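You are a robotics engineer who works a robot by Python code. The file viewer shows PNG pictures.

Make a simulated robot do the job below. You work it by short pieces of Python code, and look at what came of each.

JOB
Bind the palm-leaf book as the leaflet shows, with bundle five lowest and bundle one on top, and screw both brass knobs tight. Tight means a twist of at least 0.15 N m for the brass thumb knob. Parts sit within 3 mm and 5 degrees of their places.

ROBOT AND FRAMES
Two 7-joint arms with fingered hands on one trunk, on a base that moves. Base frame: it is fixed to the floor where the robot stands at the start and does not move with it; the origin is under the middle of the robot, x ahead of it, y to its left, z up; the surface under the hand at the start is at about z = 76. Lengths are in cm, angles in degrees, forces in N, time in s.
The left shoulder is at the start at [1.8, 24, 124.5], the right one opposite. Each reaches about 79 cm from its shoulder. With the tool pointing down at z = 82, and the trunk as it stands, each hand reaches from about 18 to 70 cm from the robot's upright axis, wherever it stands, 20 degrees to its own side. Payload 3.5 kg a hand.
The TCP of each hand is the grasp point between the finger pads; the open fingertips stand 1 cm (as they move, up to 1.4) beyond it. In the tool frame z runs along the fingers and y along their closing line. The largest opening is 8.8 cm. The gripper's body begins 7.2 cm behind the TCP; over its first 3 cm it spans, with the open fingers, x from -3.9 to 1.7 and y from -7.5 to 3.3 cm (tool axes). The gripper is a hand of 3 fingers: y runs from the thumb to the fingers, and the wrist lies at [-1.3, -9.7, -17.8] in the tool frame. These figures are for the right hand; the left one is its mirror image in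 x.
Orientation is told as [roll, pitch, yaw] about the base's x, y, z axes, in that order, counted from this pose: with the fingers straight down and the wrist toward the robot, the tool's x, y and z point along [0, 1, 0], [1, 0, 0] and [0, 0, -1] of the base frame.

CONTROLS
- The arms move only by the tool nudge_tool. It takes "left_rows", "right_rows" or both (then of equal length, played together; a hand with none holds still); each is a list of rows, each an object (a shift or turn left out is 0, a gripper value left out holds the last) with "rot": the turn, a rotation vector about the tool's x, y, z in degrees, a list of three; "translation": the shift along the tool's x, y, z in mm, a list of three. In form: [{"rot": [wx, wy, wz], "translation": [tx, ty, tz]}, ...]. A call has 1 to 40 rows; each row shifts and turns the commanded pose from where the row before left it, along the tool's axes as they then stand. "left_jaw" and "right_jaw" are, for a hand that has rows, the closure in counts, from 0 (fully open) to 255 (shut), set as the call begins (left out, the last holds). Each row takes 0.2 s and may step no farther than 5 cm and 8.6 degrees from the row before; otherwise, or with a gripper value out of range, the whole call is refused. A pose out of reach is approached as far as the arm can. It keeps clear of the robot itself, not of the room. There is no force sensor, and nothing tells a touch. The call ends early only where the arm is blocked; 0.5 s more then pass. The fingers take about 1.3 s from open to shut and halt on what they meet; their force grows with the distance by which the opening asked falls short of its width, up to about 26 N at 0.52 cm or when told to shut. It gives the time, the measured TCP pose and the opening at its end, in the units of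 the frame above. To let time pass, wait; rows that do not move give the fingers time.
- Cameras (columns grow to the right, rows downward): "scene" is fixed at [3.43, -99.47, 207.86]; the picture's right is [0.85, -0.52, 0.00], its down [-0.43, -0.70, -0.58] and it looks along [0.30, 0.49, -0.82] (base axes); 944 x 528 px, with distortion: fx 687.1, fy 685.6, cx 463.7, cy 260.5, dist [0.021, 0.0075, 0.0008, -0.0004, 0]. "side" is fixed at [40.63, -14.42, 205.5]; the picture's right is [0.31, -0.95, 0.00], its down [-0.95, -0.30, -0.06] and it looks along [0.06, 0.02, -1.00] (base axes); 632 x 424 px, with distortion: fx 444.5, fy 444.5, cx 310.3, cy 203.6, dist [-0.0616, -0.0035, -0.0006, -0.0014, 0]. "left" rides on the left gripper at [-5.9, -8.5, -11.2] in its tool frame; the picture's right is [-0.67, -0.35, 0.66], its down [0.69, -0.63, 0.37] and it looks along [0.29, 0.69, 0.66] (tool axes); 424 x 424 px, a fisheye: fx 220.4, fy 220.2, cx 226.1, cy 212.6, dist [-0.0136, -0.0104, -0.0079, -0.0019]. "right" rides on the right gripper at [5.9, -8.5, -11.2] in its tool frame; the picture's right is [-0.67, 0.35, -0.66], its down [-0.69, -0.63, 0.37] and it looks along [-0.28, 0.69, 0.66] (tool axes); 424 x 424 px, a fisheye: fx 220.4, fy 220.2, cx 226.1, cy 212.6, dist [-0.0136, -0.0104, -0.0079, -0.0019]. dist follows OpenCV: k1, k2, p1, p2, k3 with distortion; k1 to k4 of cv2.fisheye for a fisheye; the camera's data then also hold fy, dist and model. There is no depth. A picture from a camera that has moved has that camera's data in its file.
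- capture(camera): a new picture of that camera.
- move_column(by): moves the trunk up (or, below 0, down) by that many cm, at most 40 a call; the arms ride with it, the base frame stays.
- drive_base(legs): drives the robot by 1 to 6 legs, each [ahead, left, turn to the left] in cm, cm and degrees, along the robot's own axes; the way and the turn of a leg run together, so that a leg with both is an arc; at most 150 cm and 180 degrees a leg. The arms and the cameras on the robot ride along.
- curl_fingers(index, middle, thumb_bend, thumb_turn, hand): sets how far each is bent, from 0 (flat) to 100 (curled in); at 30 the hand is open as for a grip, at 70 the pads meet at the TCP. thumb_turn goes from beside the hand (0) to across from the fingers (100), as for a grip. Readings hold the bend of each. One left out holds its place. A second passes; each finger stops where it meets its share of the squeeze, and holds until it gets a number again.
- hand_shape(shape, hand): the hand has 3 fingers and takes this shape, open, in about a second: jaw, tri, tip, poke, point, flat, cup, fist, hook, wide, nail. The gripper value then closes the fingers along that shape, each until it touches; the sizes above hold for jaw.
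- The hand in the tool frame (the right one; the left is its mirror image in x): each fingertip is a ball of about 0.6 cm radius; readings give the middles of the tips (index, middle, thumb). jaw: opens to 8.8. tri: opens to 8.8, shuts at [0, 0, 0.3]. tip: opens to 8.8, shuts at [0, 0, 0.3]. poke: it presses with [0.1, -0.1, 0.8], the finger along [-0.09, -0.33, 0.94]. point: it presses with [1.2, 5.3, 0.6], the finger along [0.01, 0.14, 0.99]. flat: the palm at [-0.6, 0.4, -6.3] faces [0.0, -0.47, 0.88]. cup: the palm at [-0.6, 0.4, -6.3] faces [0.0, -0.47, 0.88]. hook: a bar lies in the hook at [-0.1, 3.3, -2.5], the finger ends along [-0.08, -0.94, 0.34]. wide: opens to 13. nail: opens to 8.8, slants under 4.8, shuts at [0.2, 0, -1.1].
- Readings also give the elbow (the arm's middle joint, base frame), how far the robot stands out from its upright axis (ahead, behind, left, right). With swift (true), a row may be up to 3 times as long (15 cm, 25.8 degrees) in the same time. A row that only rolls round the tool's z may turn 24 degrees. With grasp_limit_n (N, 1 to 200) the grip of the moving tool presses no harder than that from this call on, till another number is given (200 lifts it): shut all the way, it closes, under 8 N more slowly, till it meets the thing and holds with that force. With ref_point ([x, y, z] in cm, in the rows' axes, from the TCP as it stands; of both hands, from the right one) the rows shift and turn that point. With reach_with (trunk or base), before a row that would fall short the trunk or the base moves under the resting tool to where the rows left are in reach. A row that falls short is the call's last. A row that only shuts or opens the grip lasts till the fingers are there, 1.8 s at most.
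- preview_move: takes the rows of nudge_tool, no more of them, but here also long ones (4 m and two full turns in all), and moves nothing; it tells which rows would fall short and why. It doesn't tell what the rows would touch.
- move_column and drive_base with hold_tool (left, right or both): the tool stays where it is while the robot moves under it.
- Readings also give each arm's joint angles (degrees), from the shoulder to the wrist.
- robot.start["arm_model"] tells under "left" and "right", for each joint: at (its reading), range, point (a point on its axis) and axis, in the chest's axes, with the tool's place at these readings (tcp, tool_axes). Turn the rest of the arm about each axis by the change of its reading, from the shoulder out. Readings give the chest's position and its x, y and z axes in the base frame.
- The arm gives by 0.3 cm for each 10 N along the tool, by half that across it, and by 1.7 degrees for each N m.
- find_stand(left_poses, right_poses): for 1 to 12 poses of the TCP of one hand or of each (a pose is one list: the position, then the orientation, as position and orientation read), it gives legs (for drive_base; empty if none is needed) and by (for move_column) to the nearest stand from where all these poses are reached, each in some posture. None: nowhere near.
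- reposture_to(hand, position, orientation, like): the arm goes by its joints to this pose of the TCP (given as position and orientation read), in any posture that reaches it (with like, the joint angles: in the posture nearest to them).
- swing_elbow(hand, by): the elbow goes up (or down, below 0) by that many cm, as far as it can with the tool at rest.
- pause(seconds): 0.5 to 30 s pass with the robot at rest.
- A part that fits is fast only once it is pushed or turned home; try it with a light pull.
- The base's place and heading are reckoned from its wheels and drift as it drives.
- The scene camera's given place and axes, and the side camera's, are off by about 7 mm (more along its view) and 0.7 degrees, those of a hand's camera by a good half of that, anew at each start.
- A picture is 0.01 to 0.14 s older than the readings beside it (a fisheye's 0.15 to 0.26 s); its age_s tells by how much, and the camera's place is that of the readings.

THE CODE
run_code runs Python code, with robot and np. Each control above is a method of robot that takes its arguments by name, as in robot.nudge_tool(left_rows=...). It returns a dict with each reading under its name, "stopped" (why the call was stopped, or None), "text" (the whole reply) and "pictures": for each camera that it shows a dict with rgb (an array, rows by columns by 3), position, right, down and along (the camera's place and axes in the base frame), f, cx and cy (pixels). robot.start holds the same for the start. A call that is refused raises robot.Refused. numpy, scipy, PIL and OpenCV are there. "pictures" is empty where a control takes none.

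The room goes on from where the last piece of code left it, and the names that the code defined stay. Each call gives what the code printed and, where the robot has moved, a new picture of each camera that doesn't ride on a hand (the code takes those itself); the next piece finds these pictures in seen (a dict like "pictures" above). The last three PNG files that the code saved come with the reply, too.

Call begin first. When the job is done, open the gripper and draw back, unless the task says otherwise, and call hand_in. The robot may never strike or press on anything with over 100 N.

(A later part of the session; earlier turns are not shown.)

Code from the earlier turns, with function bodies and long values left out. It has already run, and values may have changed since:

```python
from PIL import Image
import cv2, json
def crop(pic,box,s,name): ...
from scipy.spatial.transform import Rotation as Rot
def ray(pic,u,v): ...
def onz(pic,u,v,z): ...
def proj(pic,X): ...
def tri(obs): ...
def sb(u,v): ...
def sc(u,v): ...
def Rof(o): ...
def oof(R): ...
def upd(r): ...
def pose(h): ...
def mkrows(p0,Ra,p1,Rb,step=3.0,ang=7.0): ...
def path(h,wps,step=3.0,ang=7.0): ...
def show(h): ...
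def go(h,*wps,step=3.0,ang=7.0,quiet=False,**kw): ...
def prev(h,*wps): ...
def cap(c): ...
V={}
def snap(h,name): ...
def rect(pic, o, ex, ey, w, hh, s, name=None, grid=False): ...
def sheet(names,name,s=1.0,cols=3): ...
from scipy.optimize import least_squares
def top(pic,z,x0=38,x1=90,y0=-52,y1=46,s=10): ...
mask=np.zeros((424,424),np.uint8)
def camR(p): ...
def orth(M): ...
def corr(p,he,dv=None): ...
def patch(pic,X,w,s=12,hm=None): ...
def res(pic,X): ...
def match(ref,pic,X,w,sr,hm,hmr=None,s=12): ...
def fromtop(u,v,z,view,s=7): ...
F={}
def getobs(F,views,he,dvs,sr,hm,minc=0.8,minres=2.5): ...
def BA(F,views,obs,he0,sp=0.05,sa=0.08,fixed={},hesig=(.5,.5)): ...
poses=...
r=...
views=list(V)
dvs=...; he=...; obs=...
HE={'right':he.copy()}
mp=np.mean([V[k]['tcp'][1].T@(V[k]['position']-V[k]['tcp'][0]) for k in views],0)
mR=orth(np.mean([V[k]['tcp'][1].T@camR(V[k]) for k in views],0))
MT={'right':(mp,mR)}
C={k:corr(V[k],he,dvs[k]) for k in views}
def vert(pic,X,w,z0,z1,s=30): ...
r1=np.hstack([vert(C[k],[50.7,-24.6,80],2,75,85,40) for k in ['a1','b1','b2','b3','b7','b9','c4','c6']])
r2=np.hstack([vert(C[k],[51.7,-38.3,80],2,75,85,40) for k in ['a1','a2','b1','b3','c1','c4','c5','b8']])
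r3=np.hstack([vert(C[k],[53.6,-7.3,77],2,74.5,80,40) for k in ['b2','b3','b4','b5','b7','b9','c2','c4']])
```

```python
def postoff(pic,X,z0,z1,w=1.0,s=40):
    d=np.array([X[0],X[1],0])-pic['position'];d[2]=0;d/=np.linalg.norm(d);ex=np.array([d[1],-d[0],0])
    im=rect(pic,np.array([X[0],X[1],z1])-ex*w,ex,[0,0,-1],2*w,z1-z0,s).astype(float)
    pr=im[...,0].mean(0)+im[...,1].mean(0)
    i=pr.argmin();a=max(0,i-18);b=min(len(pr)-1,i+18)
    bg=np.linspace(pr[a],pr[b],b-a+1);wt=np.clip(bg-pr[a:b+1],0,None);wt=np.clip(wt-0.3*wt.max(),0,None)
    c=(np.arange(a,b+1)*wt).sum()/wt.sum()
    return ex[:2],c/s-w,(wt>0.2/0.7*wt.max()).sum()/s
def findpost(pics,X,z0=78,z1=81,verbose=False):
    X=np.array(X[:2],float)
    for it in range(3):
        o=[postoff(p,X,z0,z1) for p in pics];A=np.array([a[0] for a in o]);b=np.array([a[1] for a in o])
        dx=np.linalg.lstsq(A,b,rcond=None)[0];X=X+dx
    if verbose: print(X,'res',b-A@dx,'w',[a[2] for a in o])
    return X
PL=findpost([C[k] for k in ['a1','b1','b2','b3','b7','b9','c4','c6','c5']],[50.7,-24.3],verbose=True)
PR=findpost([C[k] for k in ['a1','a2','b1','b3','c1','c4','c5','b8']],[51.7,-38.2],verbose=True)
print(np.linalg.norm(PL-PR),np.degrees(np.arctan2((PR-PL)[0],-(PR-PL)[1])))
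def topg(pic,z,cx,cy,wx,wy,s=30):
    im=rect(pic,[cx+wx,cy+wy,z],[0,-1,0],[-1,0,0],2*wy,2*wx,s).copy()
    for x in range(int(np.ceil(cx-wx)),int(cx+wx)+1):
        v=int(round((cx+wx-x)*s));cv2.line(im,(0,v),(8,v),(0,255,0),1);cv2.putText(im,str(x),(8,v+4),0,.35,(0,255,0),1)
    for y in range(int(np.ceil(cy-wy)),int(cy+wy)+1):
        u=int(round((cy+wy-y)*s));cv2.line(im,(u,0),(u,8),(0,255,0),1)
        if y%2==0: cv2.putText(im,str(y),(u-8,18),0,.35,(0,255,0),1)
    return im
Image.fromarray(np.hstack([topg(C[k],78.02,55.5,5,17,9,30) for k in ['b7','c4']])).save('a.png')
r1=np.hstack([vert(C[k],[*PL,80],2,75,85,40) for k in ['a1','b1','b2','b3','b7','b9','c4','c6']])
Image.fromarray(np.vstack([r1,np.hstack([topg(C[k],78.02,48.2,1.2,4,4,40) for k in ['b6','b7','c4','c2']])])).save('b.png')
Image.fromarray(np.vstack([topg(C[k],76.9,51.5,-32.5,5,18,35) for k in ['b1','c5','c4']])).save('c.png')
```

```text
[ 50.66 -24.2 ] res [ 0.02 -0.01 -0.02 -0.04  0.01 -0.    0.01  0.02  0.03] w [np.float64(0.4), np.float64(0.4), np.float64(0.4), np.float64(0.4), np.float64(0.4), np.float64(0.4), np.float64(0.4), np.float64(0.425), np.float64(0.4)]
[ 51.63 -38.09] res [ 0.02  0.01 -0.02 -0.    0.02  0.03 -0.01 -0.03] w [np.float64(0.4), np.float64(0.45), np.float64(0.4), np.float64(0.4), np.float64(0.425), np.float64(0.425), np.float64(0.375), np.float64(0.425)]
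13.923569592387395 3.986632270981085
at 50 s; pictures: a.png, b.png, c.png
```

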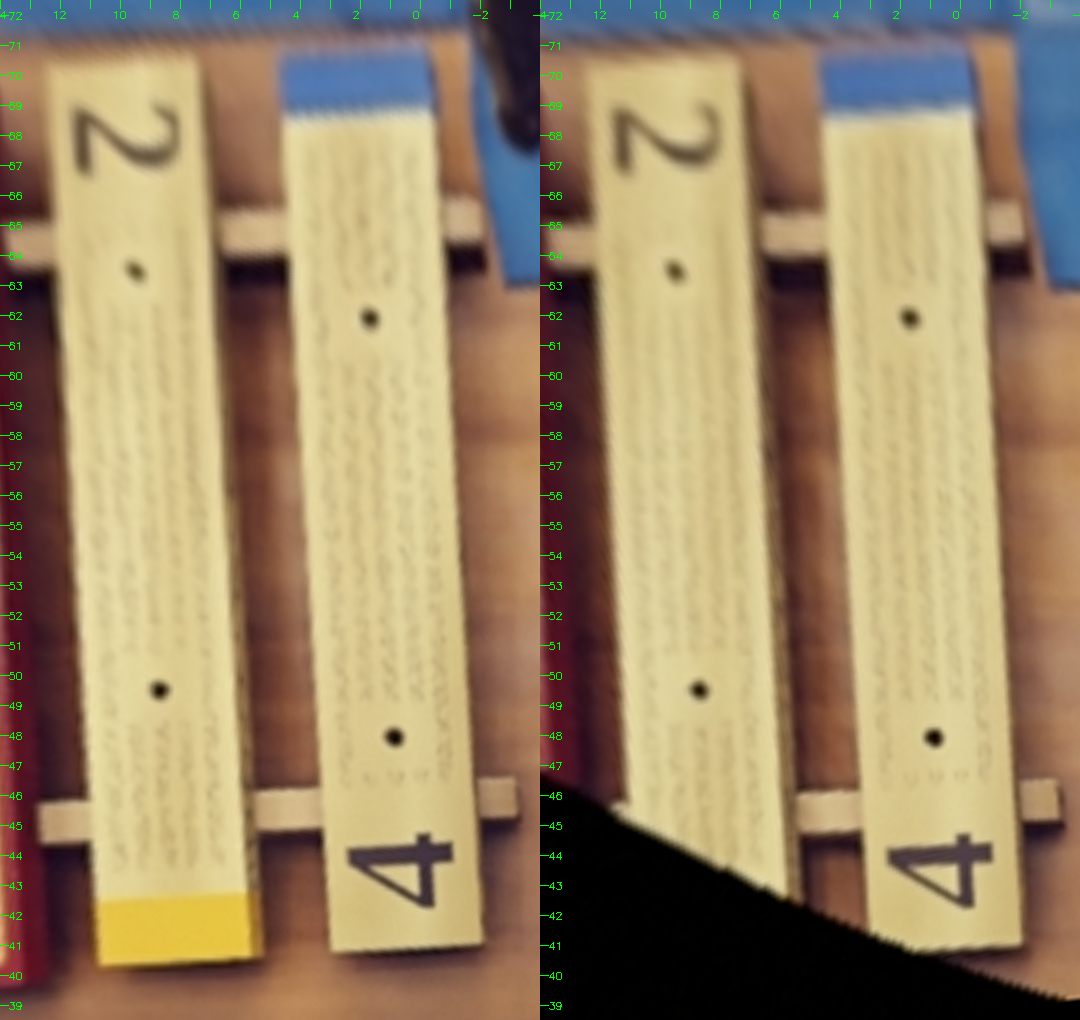

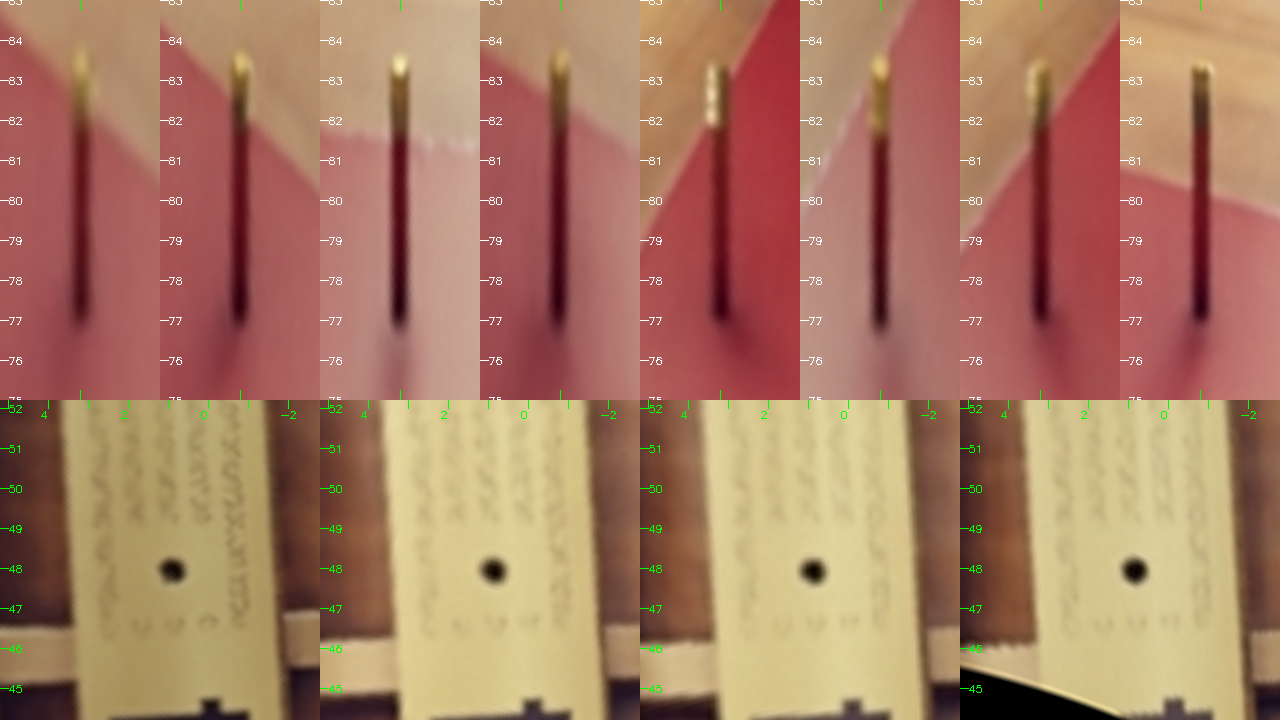

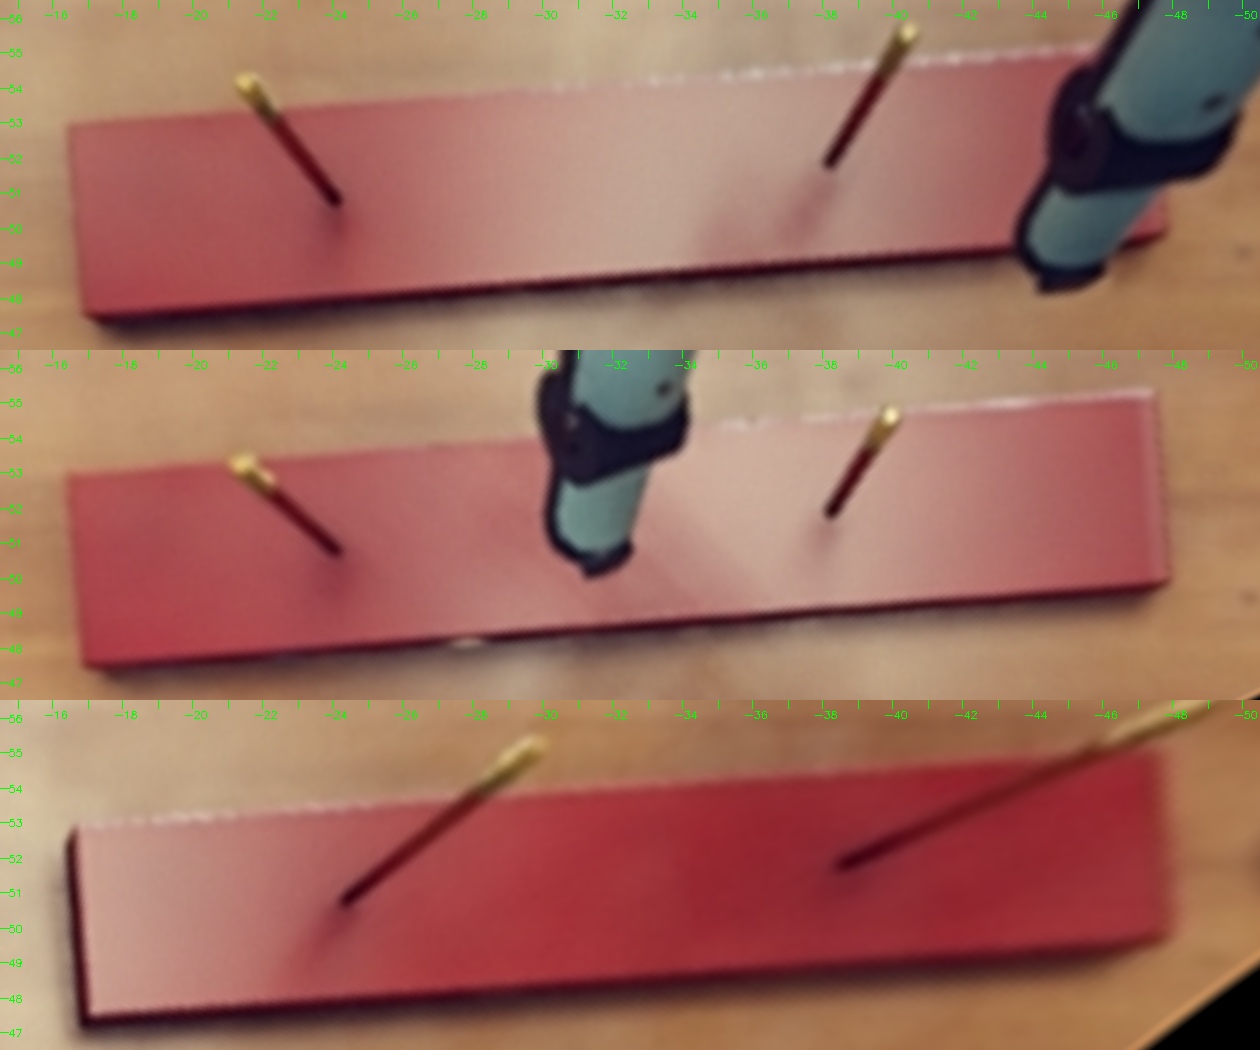

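```python
go('right',([48,-25,98],[0,0,10]))
Z=[{'rot':[0,0,0],'translation':[0,0,0]}]
def jaw(h,c,n=3,**kw):
    r=upd(robot.nudge_tool(**{h+'_rows':Z*n,h+'_jaw':int(c)},**kw));print('jaw',c,'gap',r[h+'_finger_gap'],r[h+'_fingertips'],r[h+'_bend']);return r
for c in (60,80,100,115,130,180,80): jaw('right',c)
S1=cap('scene');D1=cap('side')
crop(S1,(40,130,420,528),2.5,'a.png');crop(D1,(100,200,400,424),3,'b.png')
pk=lambda x,y,yw:[[x,y,78.3,0,0,yw],[x,y,86,0,0,yw]]
pl=[[51.2,-32,78,0,0,4],[51.2,-32,88,0,0,4]]
for ps in [pk(53,40,93),pk(53.5,32,93),pk(54,24.5,93)]:
    print(robot.find_stand(right_poses=ps+pl)['text'])
print(robot.find_stand(right_poses=pk(55.5,9,-87)+pl)['text'])
```

```text
right t 51.3 [48.01, -25.01, 98.08] [0.2, 0.1, 10.1] gap 8.77 J [26.1, 45.9, -17.8, 115.1, 68.0, -97.4, 58.3] elb [17.01, -43.68, 105.89]
jaw 60 gap 6.84 [[0.56, 3.97, 0.28], [-0.89, 4.0, 0.27], [-0.09, -4.05, 0.21]] [40.0, 39.0, 38.0, 98.0]
jaw 80 gap 6.02 [[0.49, 3.66, 0.39], [-0.86, 3.58, 0.32], [-0.02, -3.79, 0.11]] [43.0, 43.0, 43.0, 99.0]
jaw 100 gap 5.41 [[0.52, 3.23, 0.38], [-0.9, 3.3, 0.3], [-0.01, -3.31, 0.27]] [46.0, 46.0, 45.0, 100.0]
jaw 115 gap 4.86 [[0.53, 3.05, 0.33], [-0.91, 2.96, 0.33], [0.03, -3.14, 0.31]] [48.0, 48.0, 48.0, 100.0]
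jaw 130 gap 4.23 [[0.51, 2.83, 0.39], [-0.99, 2.74, 0.39], [0.02, -2.66, 0.18]] [50.0, 51.0, 51.0, 100.0]
jaw 180 gap 2.57 [[0.49, 1.84, 0.32], [-0.91, 1.85, 0.26], [-0.04, -1.96, 0.29]] [59.0, 58.0, 59.0, 100.0]
jaw 80 gap 6.01 [[0.42, 3.59, 0.29], [-0.87, 3.61, 0.37], [-0.06, -3.71, 0.29]] [43.0, 43.0, 42.0, 99.0]
legs: [[22.5, 15.0, 0.0]]
by: -20.0
legs: [[15.0, 15.0, 0.0]]
by: -20.0
legs: [[15.0, 15.0, 0.0]]
by: -10.0
legs: [[15.0, 15.0, 0.0]]
by: -10.0
at 60 s; pictures: scene, side, a.png, b.png
```

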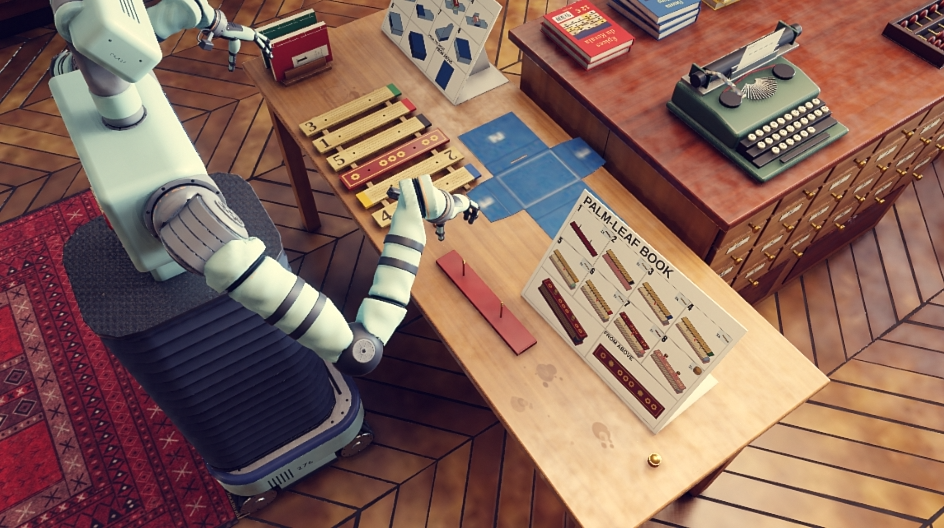

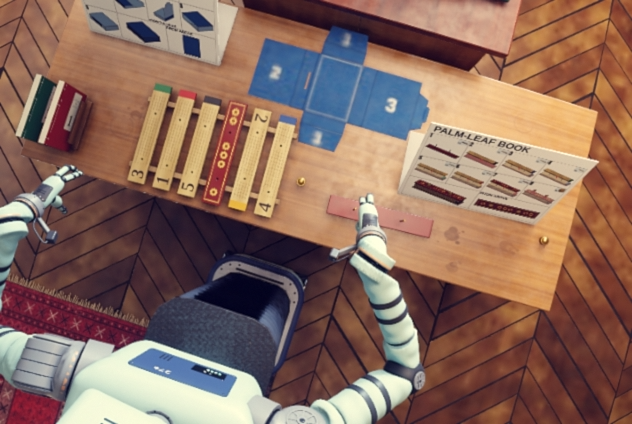

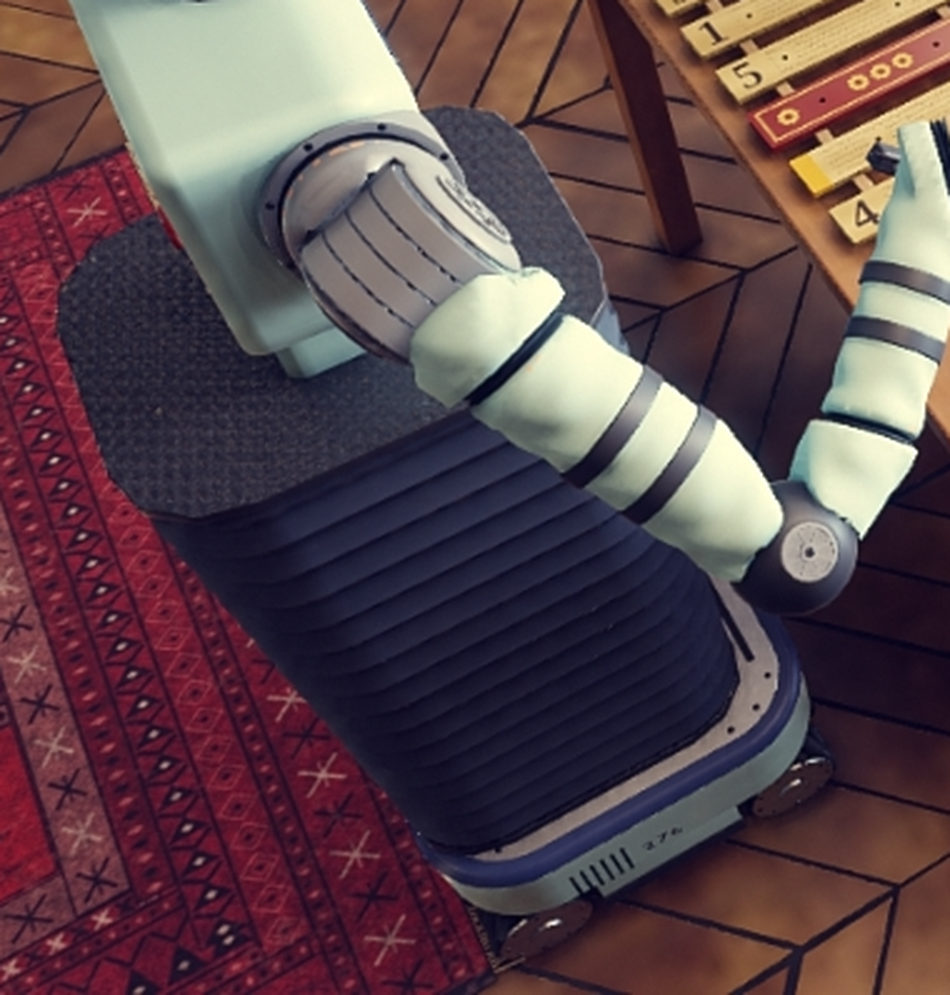

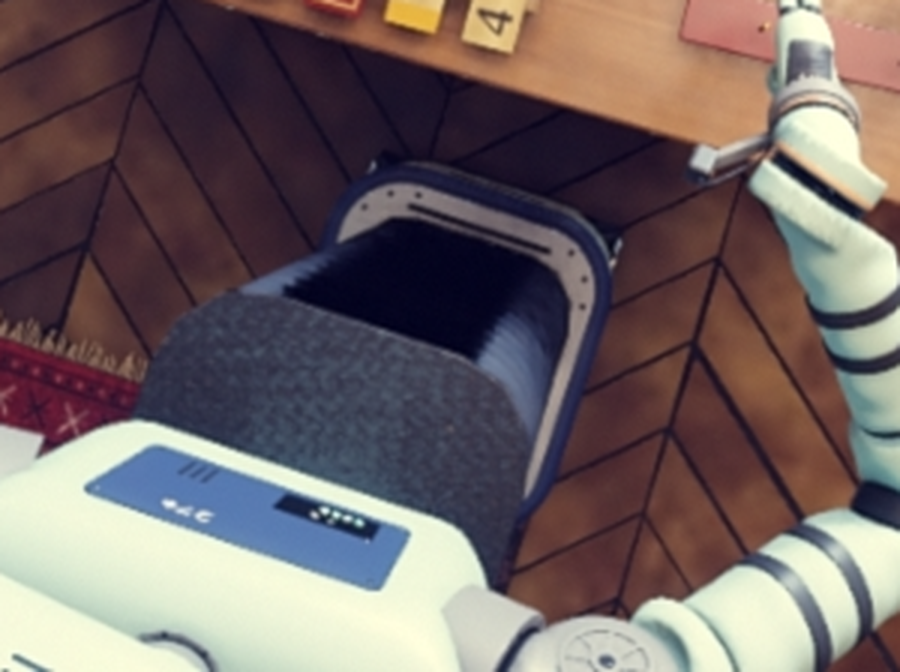

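```python
go('left',([23,38,114],[0,0,0]))
go('right',([42,-25,106],[0,0,10]))
r=upd(robot.drive_base(legs=[[12,19,0]]));print(r['text'])
r=upd(robot.move_column(by=-10));print(r['text'])
```

```text
left t 62.2 [26.02, 40.3, 109.28] [0.2, 0.1, -0.1] gap 8.78 J [-65.8, 76.6, 66.3, 144.0, 93.7, -65.3, 50.3] elb [-10.66, 51.6, 127.99]
right t 64.1 [42.15, -25.21, 106.02] [-0.1, 0.1, 9.6] gap 6.02 J [27.8, 56.8, -12.7, 131.1, 85.9, -111.5, 75.7] elb [16.41, -47.53, 110.74]
time_s: 66.0
left_position: [37.97, 58.89, 109.45]
left_orientation: [0.1, 0.2, -0.1]
left_finger_gap: 8.78
left_shape: jaw
left_bend: [30.0, 30.0, 30.0, 97.0]
left_fingertips: [[-0.45, 4.84, 0.14], [0.92, 4.96, 0.25], [-0.08, -4.97, 0.05]]
left_joint angles: [-65.8, 76.7, 65.8, 143.9, 93.7, -65.1, 50.2]
left_elbow: [1.72, 70.62, 128.23]
right_position: [54.16, -6.57, 106.07]
right_orientation: [0.2, -0.2, 9.7]
right_finger_gap: 6.02
right_shape: jaw
right_bend: [43.0, 43.0, 42.0, 99.0]
right_fingertips: [[0.42, 3.59, 0.29], [-0.87, 3.61, 0.37], [-0.06, -3.71, 0.29]]
right_joint angles: [27.6, 56.8, -12.4, 131.2, 85.9, -111.2, 75.5]
right_elbow: [28.11, -28.93, 111.03]
trunk travel left (down, up): [-32.1, 13.4]
robot x, y, heading: [12.51, 18.72, 0.2]
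stands out: [48.1, 25.9, 57.9, 55.6]
chest position: [10.55, 18.59, 124.55]
chest axes: [[0.9989, 0.001, -0.0477], [-0.0008, 1.0, 0.0029], [0.0477, -0.0028, 0.9989]]
time_s: 67.8
left_position: [39.34, 59.17, 97.09]
left_orientation: [-0.3, 5.5, -0.5]
left_finger_gap: 8.78
left_shape: jaw
left_bend: [30.0, 30.0, 30.0, 97.0]
left_fingertips: [[-0.45, 4.84, 0.14], [0.92, 4.96, 0.25], [-0.08, -4.97, 0.05]]
left_joint angles: [-66.8, 75.8, 68.0, 144.0, 95.6, -64.8, 48.6]
left_elbow: [4.56, 70.57, 118.78]
right_position: [54.2, -6.39, 96.12]
right_orientation: [0.0, -0.4, 9.6]
right_finger_gap: 6.02
right_shape: jaw
right_bend: [43.0, 43.0, 42.0, 99.0]
right_fingertips: [[0.42, 3.59, 0.29], [-0.87, 3.61, 0.37], [-0.06, -3.71, 0.29]]
right_joint angles: [41.5, 85.0, -30.1, 138.8, 82.4, -83.8, 82.7]
right_elbow: [29.09, -33.44, 113.06]
trunk travel left (down, up): [-22.1, 23.4]
robot x, y, heading: [12.51, 18.7, 0.2]
stands out: [48.3, 25.9, 58.0, 58.7]
chest position: [13.67, 19.01, 114.13]
chest axes: [[0.989, 0.0008, -0.1476], [-0.0008, 1.0, -0.0002], [0.1476, 0.0003, 0.989]]
the left hand was carried 1.4 cm aside
at 68 s; pictures: scene, side
```

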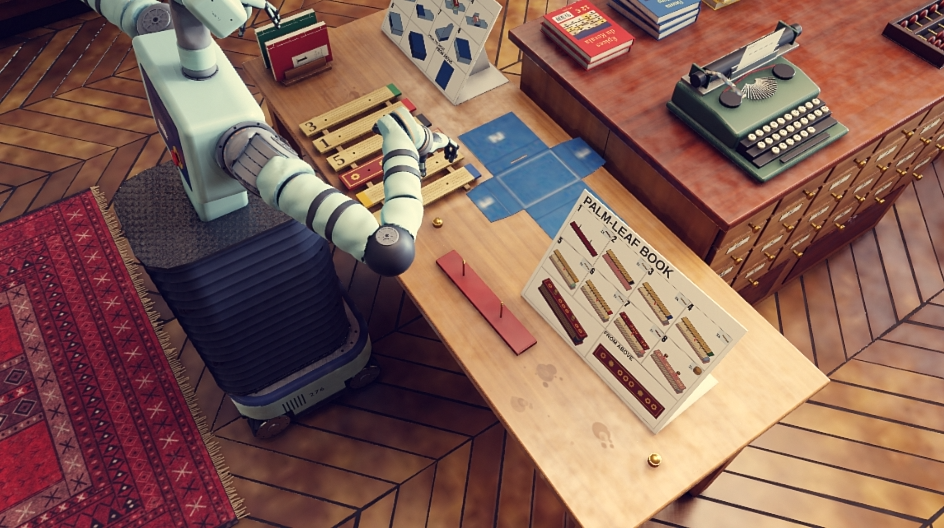

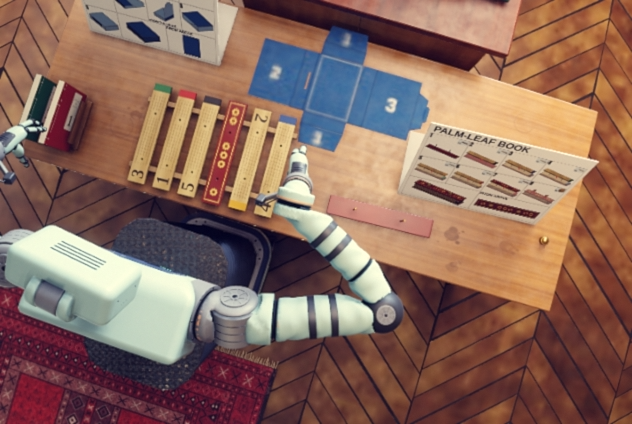

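```python
r=prev('left',([42,64,110],[0,0,0]))
if 'every row' in r['text']: go('left',([42,64,110],[0,0,0]))
for x,y in [(53,40),(53.5,32),(54,24.5)]:
    prev('right',([54,5,90],[0,0,93]),([x,y,86],[0,0,93]),([x,y,78],[0,0,93]),([x,y,90],[0,0,93]),([52,-10,90],[0,0,40]),([51.2,-32,90],[0,0,4]),([51.2,-32,77.5],[0,0,4]))
prev('right',([55.5,9,90],[0,0,-87]),([55.5,9,78],[0,0,-87]))
```

```text
every row is in reach
left fingertips at the last pose, as now bent (base frame): [[47.1, 63.6, 109.6], [47.2, 65.0, 109.5], [37.2, 64.1, 109.7]]
left t 69.8 [42.12, 64.06, 109.71] [-0.2, 0.2, -0.2] gap 8.78 J [-46.2, 76.4, 80.0, 129.0, 123.8, -93.4, 46.6] elb [7.07, 71.77, 115.51]
every row is in reach
right fingertips at the last pose, as now bent (base frame): [[54.7, -31.3, 77.2], [54.8, -32.7, 77.2], [47.5, -32.3, 77.2]]
every row is in reach
right fingertips at the last pose, as now bent (base frame): [[54.7, -31.3, 77.2], [54.8, -32.6, 77.2], [47.4, -32.3, 77.3]]
every row is in reach
right fingertips at the last pose, as now bent (base frame): [[54.7, -31.3, 77.2], [54.8, -32.7, 77.2], [47.4, -32.3, 77.2]]
right hand would fall short: row 5, 6, 7 (row 5: the arm would meet the robot's body; short by 2.2 cm and 12.0 degrees; the last pose is in reach with the trunk moved by -5.0 cm; with reach_with the robot looks for a place from which the rows are in reach)
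right fingertips at the last pose, as now bent (base frame): [[56.1, 5.4, 77.7], [54.7, 5.4, 77.7], [55.2, 12.7, 77.7]]
at 70 s; pictures: scene, side
```

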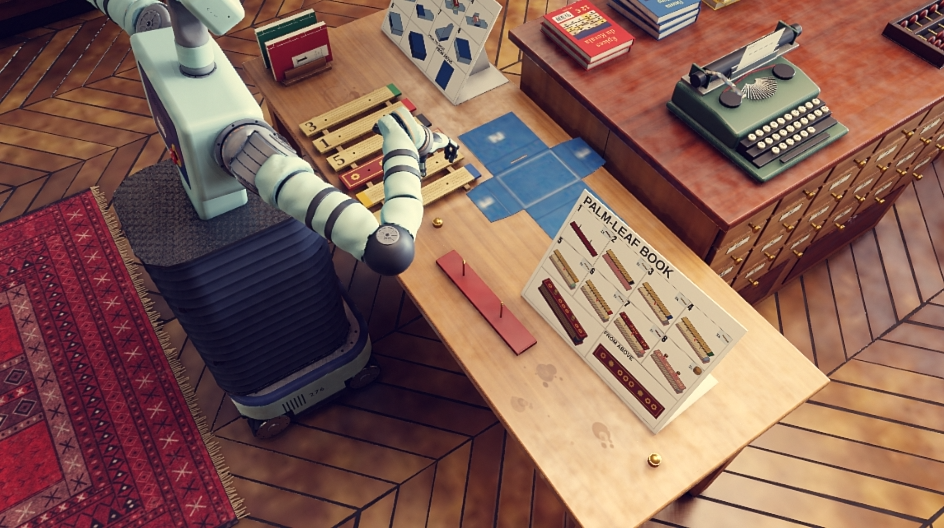

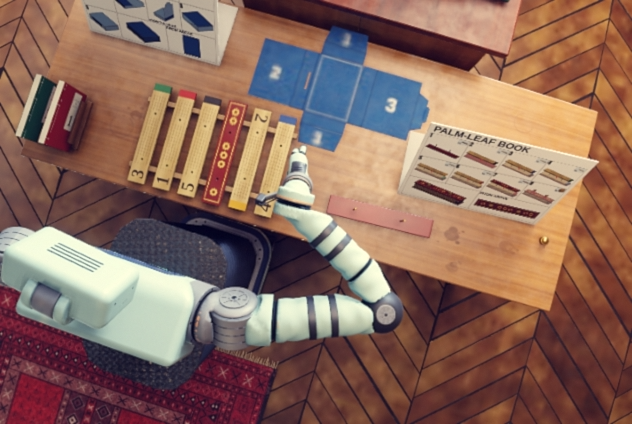

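```python
def look(h,name=None,wait=0.5):
    if wait: upd(robot.pause(seconds=wait))
    p=dict(cap(h));mp,mR=MT[h]
    R=orth(camR(p))@mR.T;t=p['position']-R@mp
    p['tcp']=(t,R);p['read']=pose(h)
    q=corr(p,HE[h]);q['raw']=p
    if name: W[name]=q
    return q
W={}
def findhole(pic,X,w=1.0,s=30):
    X=np.array(X,float)
    for it in range(2):
        im,ok=patch(pic,X,w,s);g=im[...,0].astype(float)+im[...,1]
        gs=cv2.GaussianBlur(g,(0,0),0.15*s);j,i=np.unravel_index(gs.argmin(),gs.shape)
        yy,xx=np.mgrid[:g.shape[0],:g.shape[1]];rr=np.hypot(xx-i,yy-j)/s
        bg=np.median(g[(rr>0.5)&(rr<0.7)]);wt=np.clip((bg-g)/(bg-gs.min())-0.25,0,0.6)*(rr<0.55)
        n=(g.shape[0]-1)/2
        X=X+np.array([-((yy*wt).sum()/wt.sum()-n),-((xx*wt).sum()/wt.sum()-n),0])/s;w=0.8
    return X
for k,w in {'p1':([52,-14,90],[0,0,25]),'p2':([51,-27,90],[0,0,40]),'p3':([50,-39,90],[0,0,0]),'p4':([48,-30,92],[15,0,10])}.items():
    go('right',w);q=look('right',k);print(q['tcp'][0],oof(q['tcp'][1]))
PL2=findpost([W[k] for k in ['p1','p2','p3']],PL,verbose=True)
PR2=findpost([W[k] for k in ['p1','p2','p3']],PR,verbose=True)
Image.fromarray(np.vstack([np.hstack([vert(W[k],[*X,80],2,75,85,40) for k in ['p1','p2','p3','p4']]) for X in (PL2,PR2)])).save('a.png')
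go('right',([52,-10,90],[0,0,40]))
for k,w in {'q1':([55,8,88],[0,0,40]),'q2':([55,24,88],[0,0,50]),'q3':([54,24.5,86],[0,0,93])}.items():
    go('right',w);q=look('right',k)
Image.fromarray(np.hstack([topg(W[k],78.02,54.5,29,17,15,20) for k in ['q1','q2']])).save('b.png')
```

```text
right t 71.8 [51.95, -13.85, 90.05] [-0.2, 0.3, 25.1] gap 6.02 J [12.8, 100.9, -24.3, 130.2, 76.9, -39.3, 39.5] elb [22.0, -34.5, 119.27]
[ 51.87 -13.93  90.1 ] [-0.27  0.33 25.18]
right t 73.7 [51.12, -27.16, 89.84] [0.5, -0.1, 39.9] gap 6.02 J [14.5, 113.5, -41.5, 105.8, 163.5, -33.7, -64.6] elb [20.96, -33.21, 124.91]
[ 50.99 -27.18  90.05] [ 0.49  0.02 39.68]
right t 75.9 [50.07, -38.94, 89.99] [0.3, -0.5, 0.1] gap 6.02 J [39.3, 117.6, -75.1, 100.9, 155.1, -15.4, -41.3] elb [19.35, -32.98, 126.07]
[ 50.02 -38.85  89.95] [ 0.25 -0.57  0.2 ]
right t 77.8 [47.98, -30.1, 91.92] [14.9, 0.5, 10.0] gap 6.02 J [66.3, 121.5, -96.0, 109.2, 164.1, -31.3, -41.7] elb [16.66, -32.94, 126.02]
[ 47.9  -30.2   92.14] [14.97  0.49  9.99]
[ 50.46 -24.18] res [-0.01  0.04 -0.04] w [np.float64(0.4), np.float64(0.4), np.float64(0.4)]
[ 51.44 -38.02] res [-0.02  0.05 -0.03] w [np.float64(0.45), np.float64(0.375), np.float64(0.375)]
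right t 80.3 [51.97, -9.82, 90.21] [-0.2, -0.5, 39.7] gap 6.02 J [62.4, 101.5, -76.5, 131.5, 82.0, -30.7, 23.0] elb [25.64, -33.88, 121.33]
right t 82.7 [55.07, 7.76, 87.96] [-0.1, 0.1, 40.1] gap 6.02 J [69.6, 65.2, -74.4, 128.5, 63.5, -62.3, 67.6] elb [40.51, -26.42, 111.61]
right t 84.9 [54.81, 24.0, 88.01] [0.2, 0.2, 50.2] gap 6.02 J [78.7, 36.1, -77.1, 112.4, 66.5, -69.8, 70.0] elb [47.51, -12.65, 109.02]
right t 87.2 [54.2, 24.56, 85.96] [-0.2, -0.1, 93.2] gap 6.02 J [78.7, 35.2, -77.8, 98.7, 101.0, -53.2, -4.6] elb [48.05, -12.58, 108.83]
at 88 s; pictures: scene, side, a.png, b.png
```

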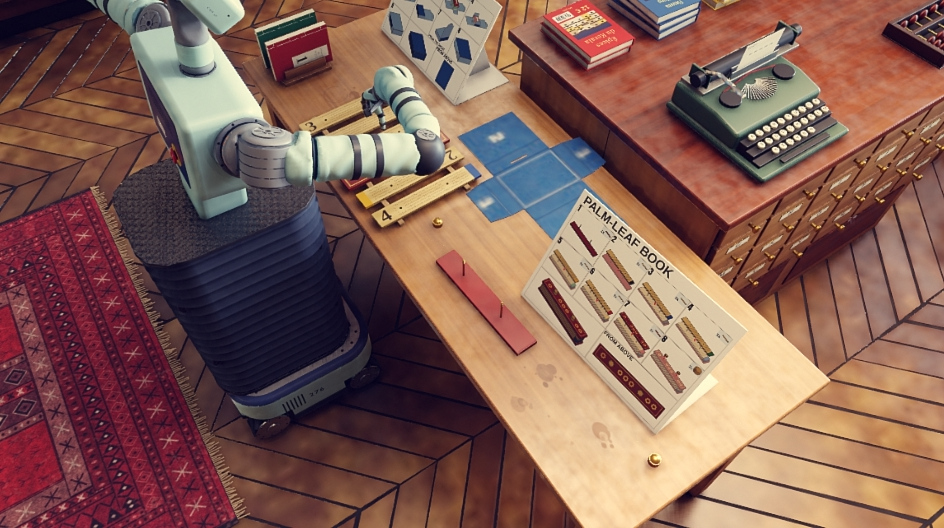

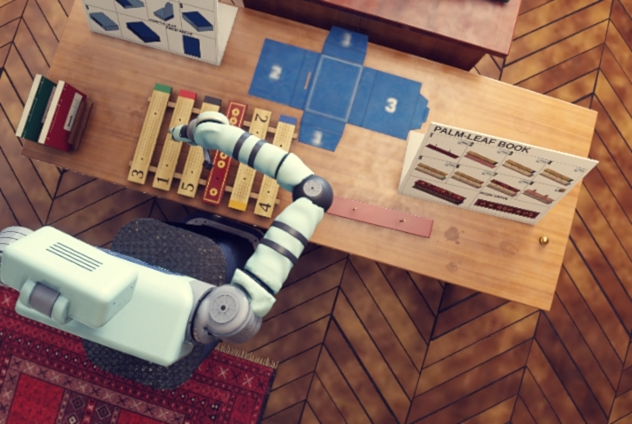

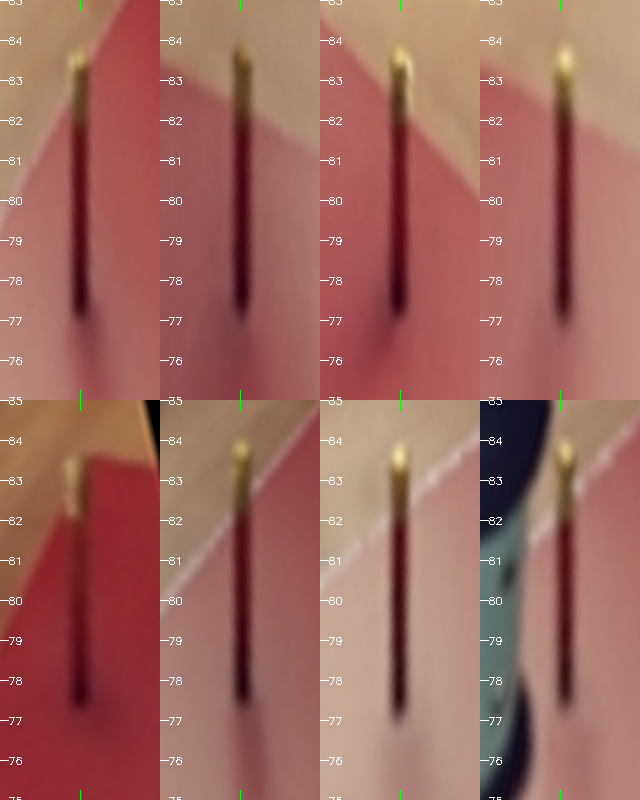

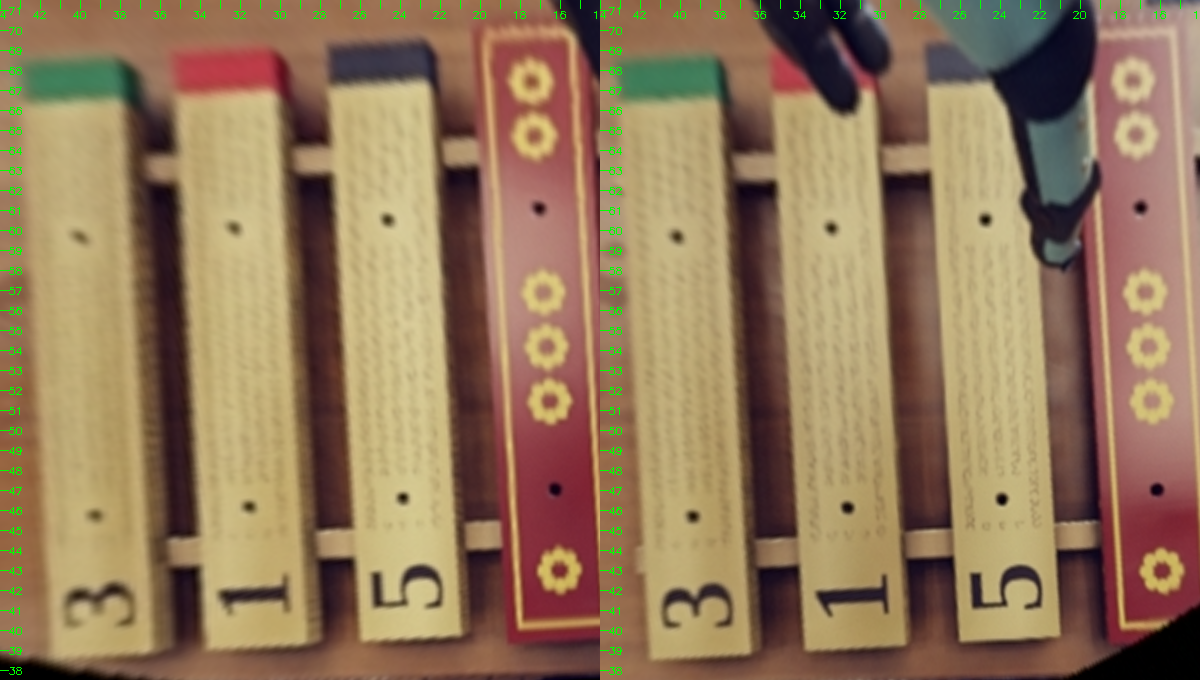

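```python
H0={'5':[(46.55,23.9),(60.5,24.7)],'1':[(46.1,31.6),(60.1,32.4)],'3':[(45.7,39.3),(59.7,40.1)],'c':[(47,16.1),(61.1,17)]}
H={}
for n,(a,b) in H0.items():
    z=78.3 if n=='c' else 78.02
    for k in ['q1','q2']:
        A=findhole(W[k],[*a,z]);B=findhole(W[k],[*b,z]);print(n,k,A,B,np.linalg.norm(A-B),np.degrees(np.arctan2((B-A)[1],(B-A)[0])))
    H[n]=(A,B)
print(findhole(W['q3'],H['5'][0]))
def gpose(n,d=8.0):
    A,B=H[n];u=(B-A)/np.linalg.norm(B-A);c=(A+B)/2+u*(d-7)
    return c,np.degrees(np.arctan2(u[1],u[0]))+90
c,yw=gpose('5');print(c,yw)
go('right',([c[0],c[1],80.0],[0,0,yw]),step=1.5)
q=look('right','g');print(q['tcp'][0],oof(q['tcp'][1]),findhole(q,H['5'][0]))
crop(q,(0,0,424,424),2.5,'a.png')
```

```text
5 q1 [46.6  23.87 78.02] [60.52 24.63 78.02] 13.936900015405312 3.1218098265926204
5 q2 [46.56 23.93 78.02] [60.53 24.75 78.02] 14.000972059201606 3.371494506654634
1 q1 [46.18 31.55 78.02] [60.12 32.32 78.02] 13.962435241153832 3.1635128671563604
1 q2 [46.13 31.64 78.02] [60.11 32.45 78.02] 14.003655421769139 3.339191855752355
3 q1 [45.74 39.24 78.02] [59.65 40.   78.02] 13.932079501778306 3.135056023413178
3 q2 [45.69 39.36 78.02] [59.68 40.17 78.02] 14.013272525541305 3.2798708368681306
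c q1 [47.02 16.12 78.3 ] [60.89 16.92 78.3 ] 13.888011605850672 3.3057042518134674
c q2 [46.99 16.23 78.3 ] [60.93 17.04 78.3 ] 13.963431687766521 3.348700174883816
[46.5  23.89 78.02]
[54.54 24.4  78.02] 93.37149450665463
right t 88.8 [54.65, 24.36, 79.92] [0.2, 0.2, 93.1] gap 6.02 J [72.7, 31.4, -79.3, 91.5, 98.1, -50.4, -11.5] elb [46.97, -11.71, 105.05]
[54.54 24.2  79.97] [ 0.12  0.27 93.1 ] [46.54 23.88 78.02]
at 89 s; pictures: scene, side, a.png
```

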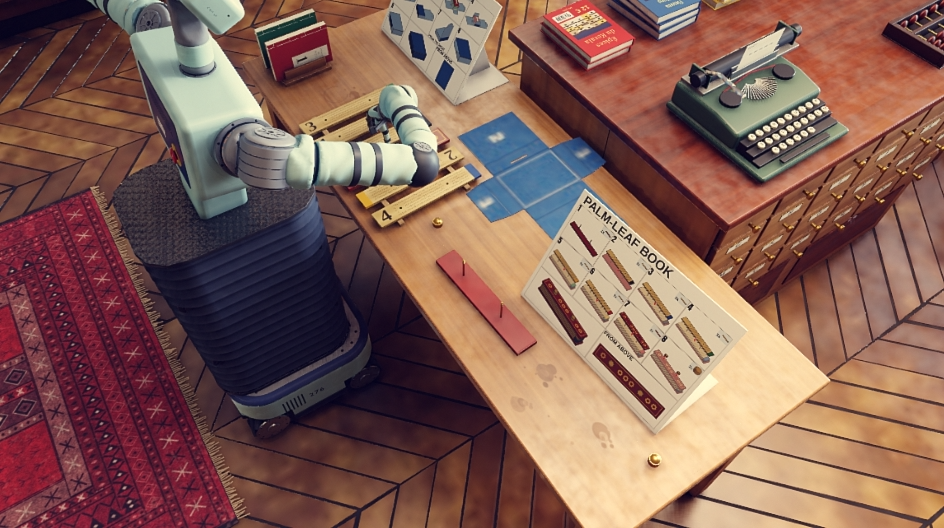

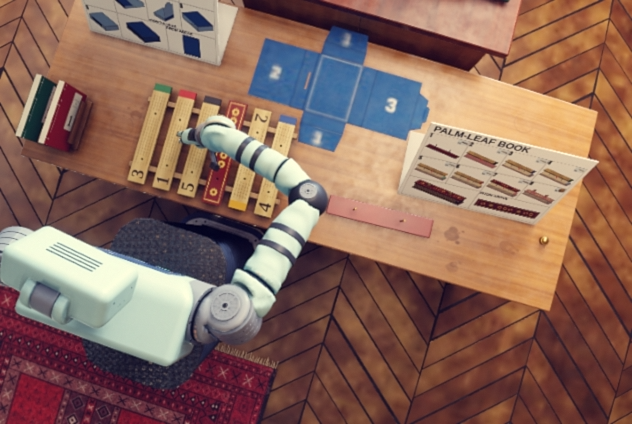

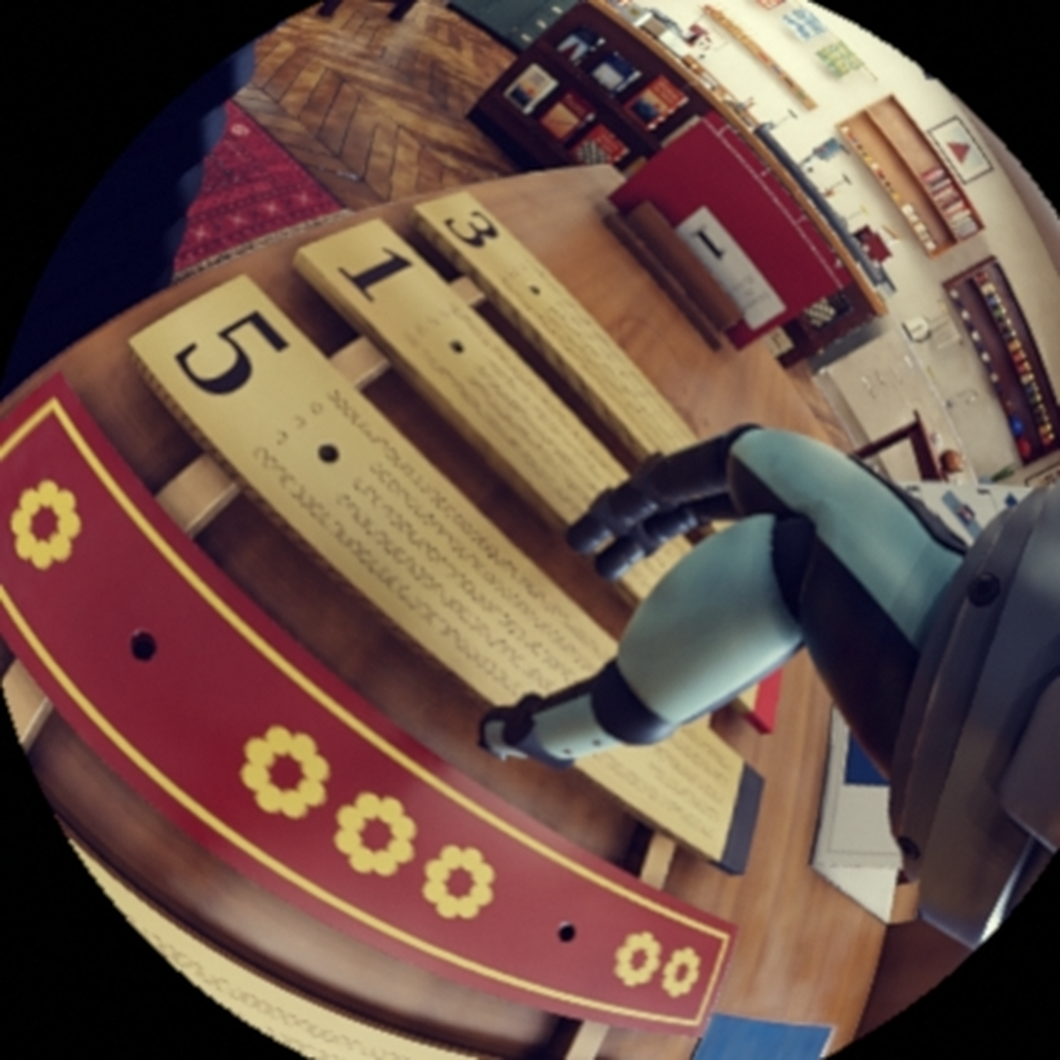

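```python
def tcp(h):
    p=cap(h);mp,mR=MT[h];R=orth(camR(p))@mR.T;t=p['position']-R@mp
    return t,R
def rel(h,dp=(0,0,0),rv=(0,0,0),step=1.0,ang=4.0,Rn=None,**kw):
    # relative move in base axes, rotation about the TCP
    R=pose(h)[1] if Rn is None else Rn
    rows=mkrows(np.zeros(3),R,np.array(dp,float),Rot.from_rotvec(np.radians(rv)).as_matrix()@R,step,ang)
    return upd(robot.nudge_tool(**{h+'_rows':rows},**kw))
def fine(h,p,o,step=1.0,n=1,verbose=True):
    Rb=np.array(o) if np.ndim(o)==2 else Rof(o)
    for i in range(n):
        t,R=tcp(h)
        r=rel(h,np.array(p)-t,np.degrees(Rot.from_matrix(Rb@R.T).as_rotvec()),step=step,Rn=R)
    t,R=tcp(h)
    if verbose: print('fine',t,oof(R),'err',t-p,'read',r[h+'_position'],r[h+'_orientation'])
    return r
fine('right',[c[0],c[1],79.6],[0,0,yw])
fine('right',[c[0],c[1],77.85],[0,0,yw],step=0.6)
q=look('right','g');print(q['tcp'][0],oof(q['tcp'][1]),findhole(q,H['5'][0]))
crop(q,(60,80,360,380),3,'a.png')
jaw('right',255,n=6,grasp_limit_n=15)
q=look('right','g2');print(q['tcp'][0],oof(q['tcp'][1]),findhole(q,H['5'][0]))
crop(q,(60,80,360,380),3,'b.png')
```

```text
fine [54.53 24.49 79.64] [ 0.18  0.1  93.44] err [-0.01  0.09  0.04] read [54.58, 24.53, 79.72] [0.1, 0.1, 93.4]
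fine [54.5  24.47 77.73] [ 0.04  0.1  93.48] err [-0.04  0.08 -0.12] read [54.66, 24.6, 77.97] [0.1, 0.1, 93.5]
[54.49 24.47 77.75] [ 0.03  0.09 93.45] [46.49 23.89 78.02]
jaw 255 gap 4.26 [[0.57, 2.66, 0.32], [-0.87, 2.72, 0.28], [0.0, -2.97, 0.23]] [51.0, 51.0, 53.0, 100.0]
[54.49 24.47 77.74] [ 0.03  0.08 93.44] [46.5  23.84 78.02]
at 94 s; pictures: scene, side, a.png, b.png
```

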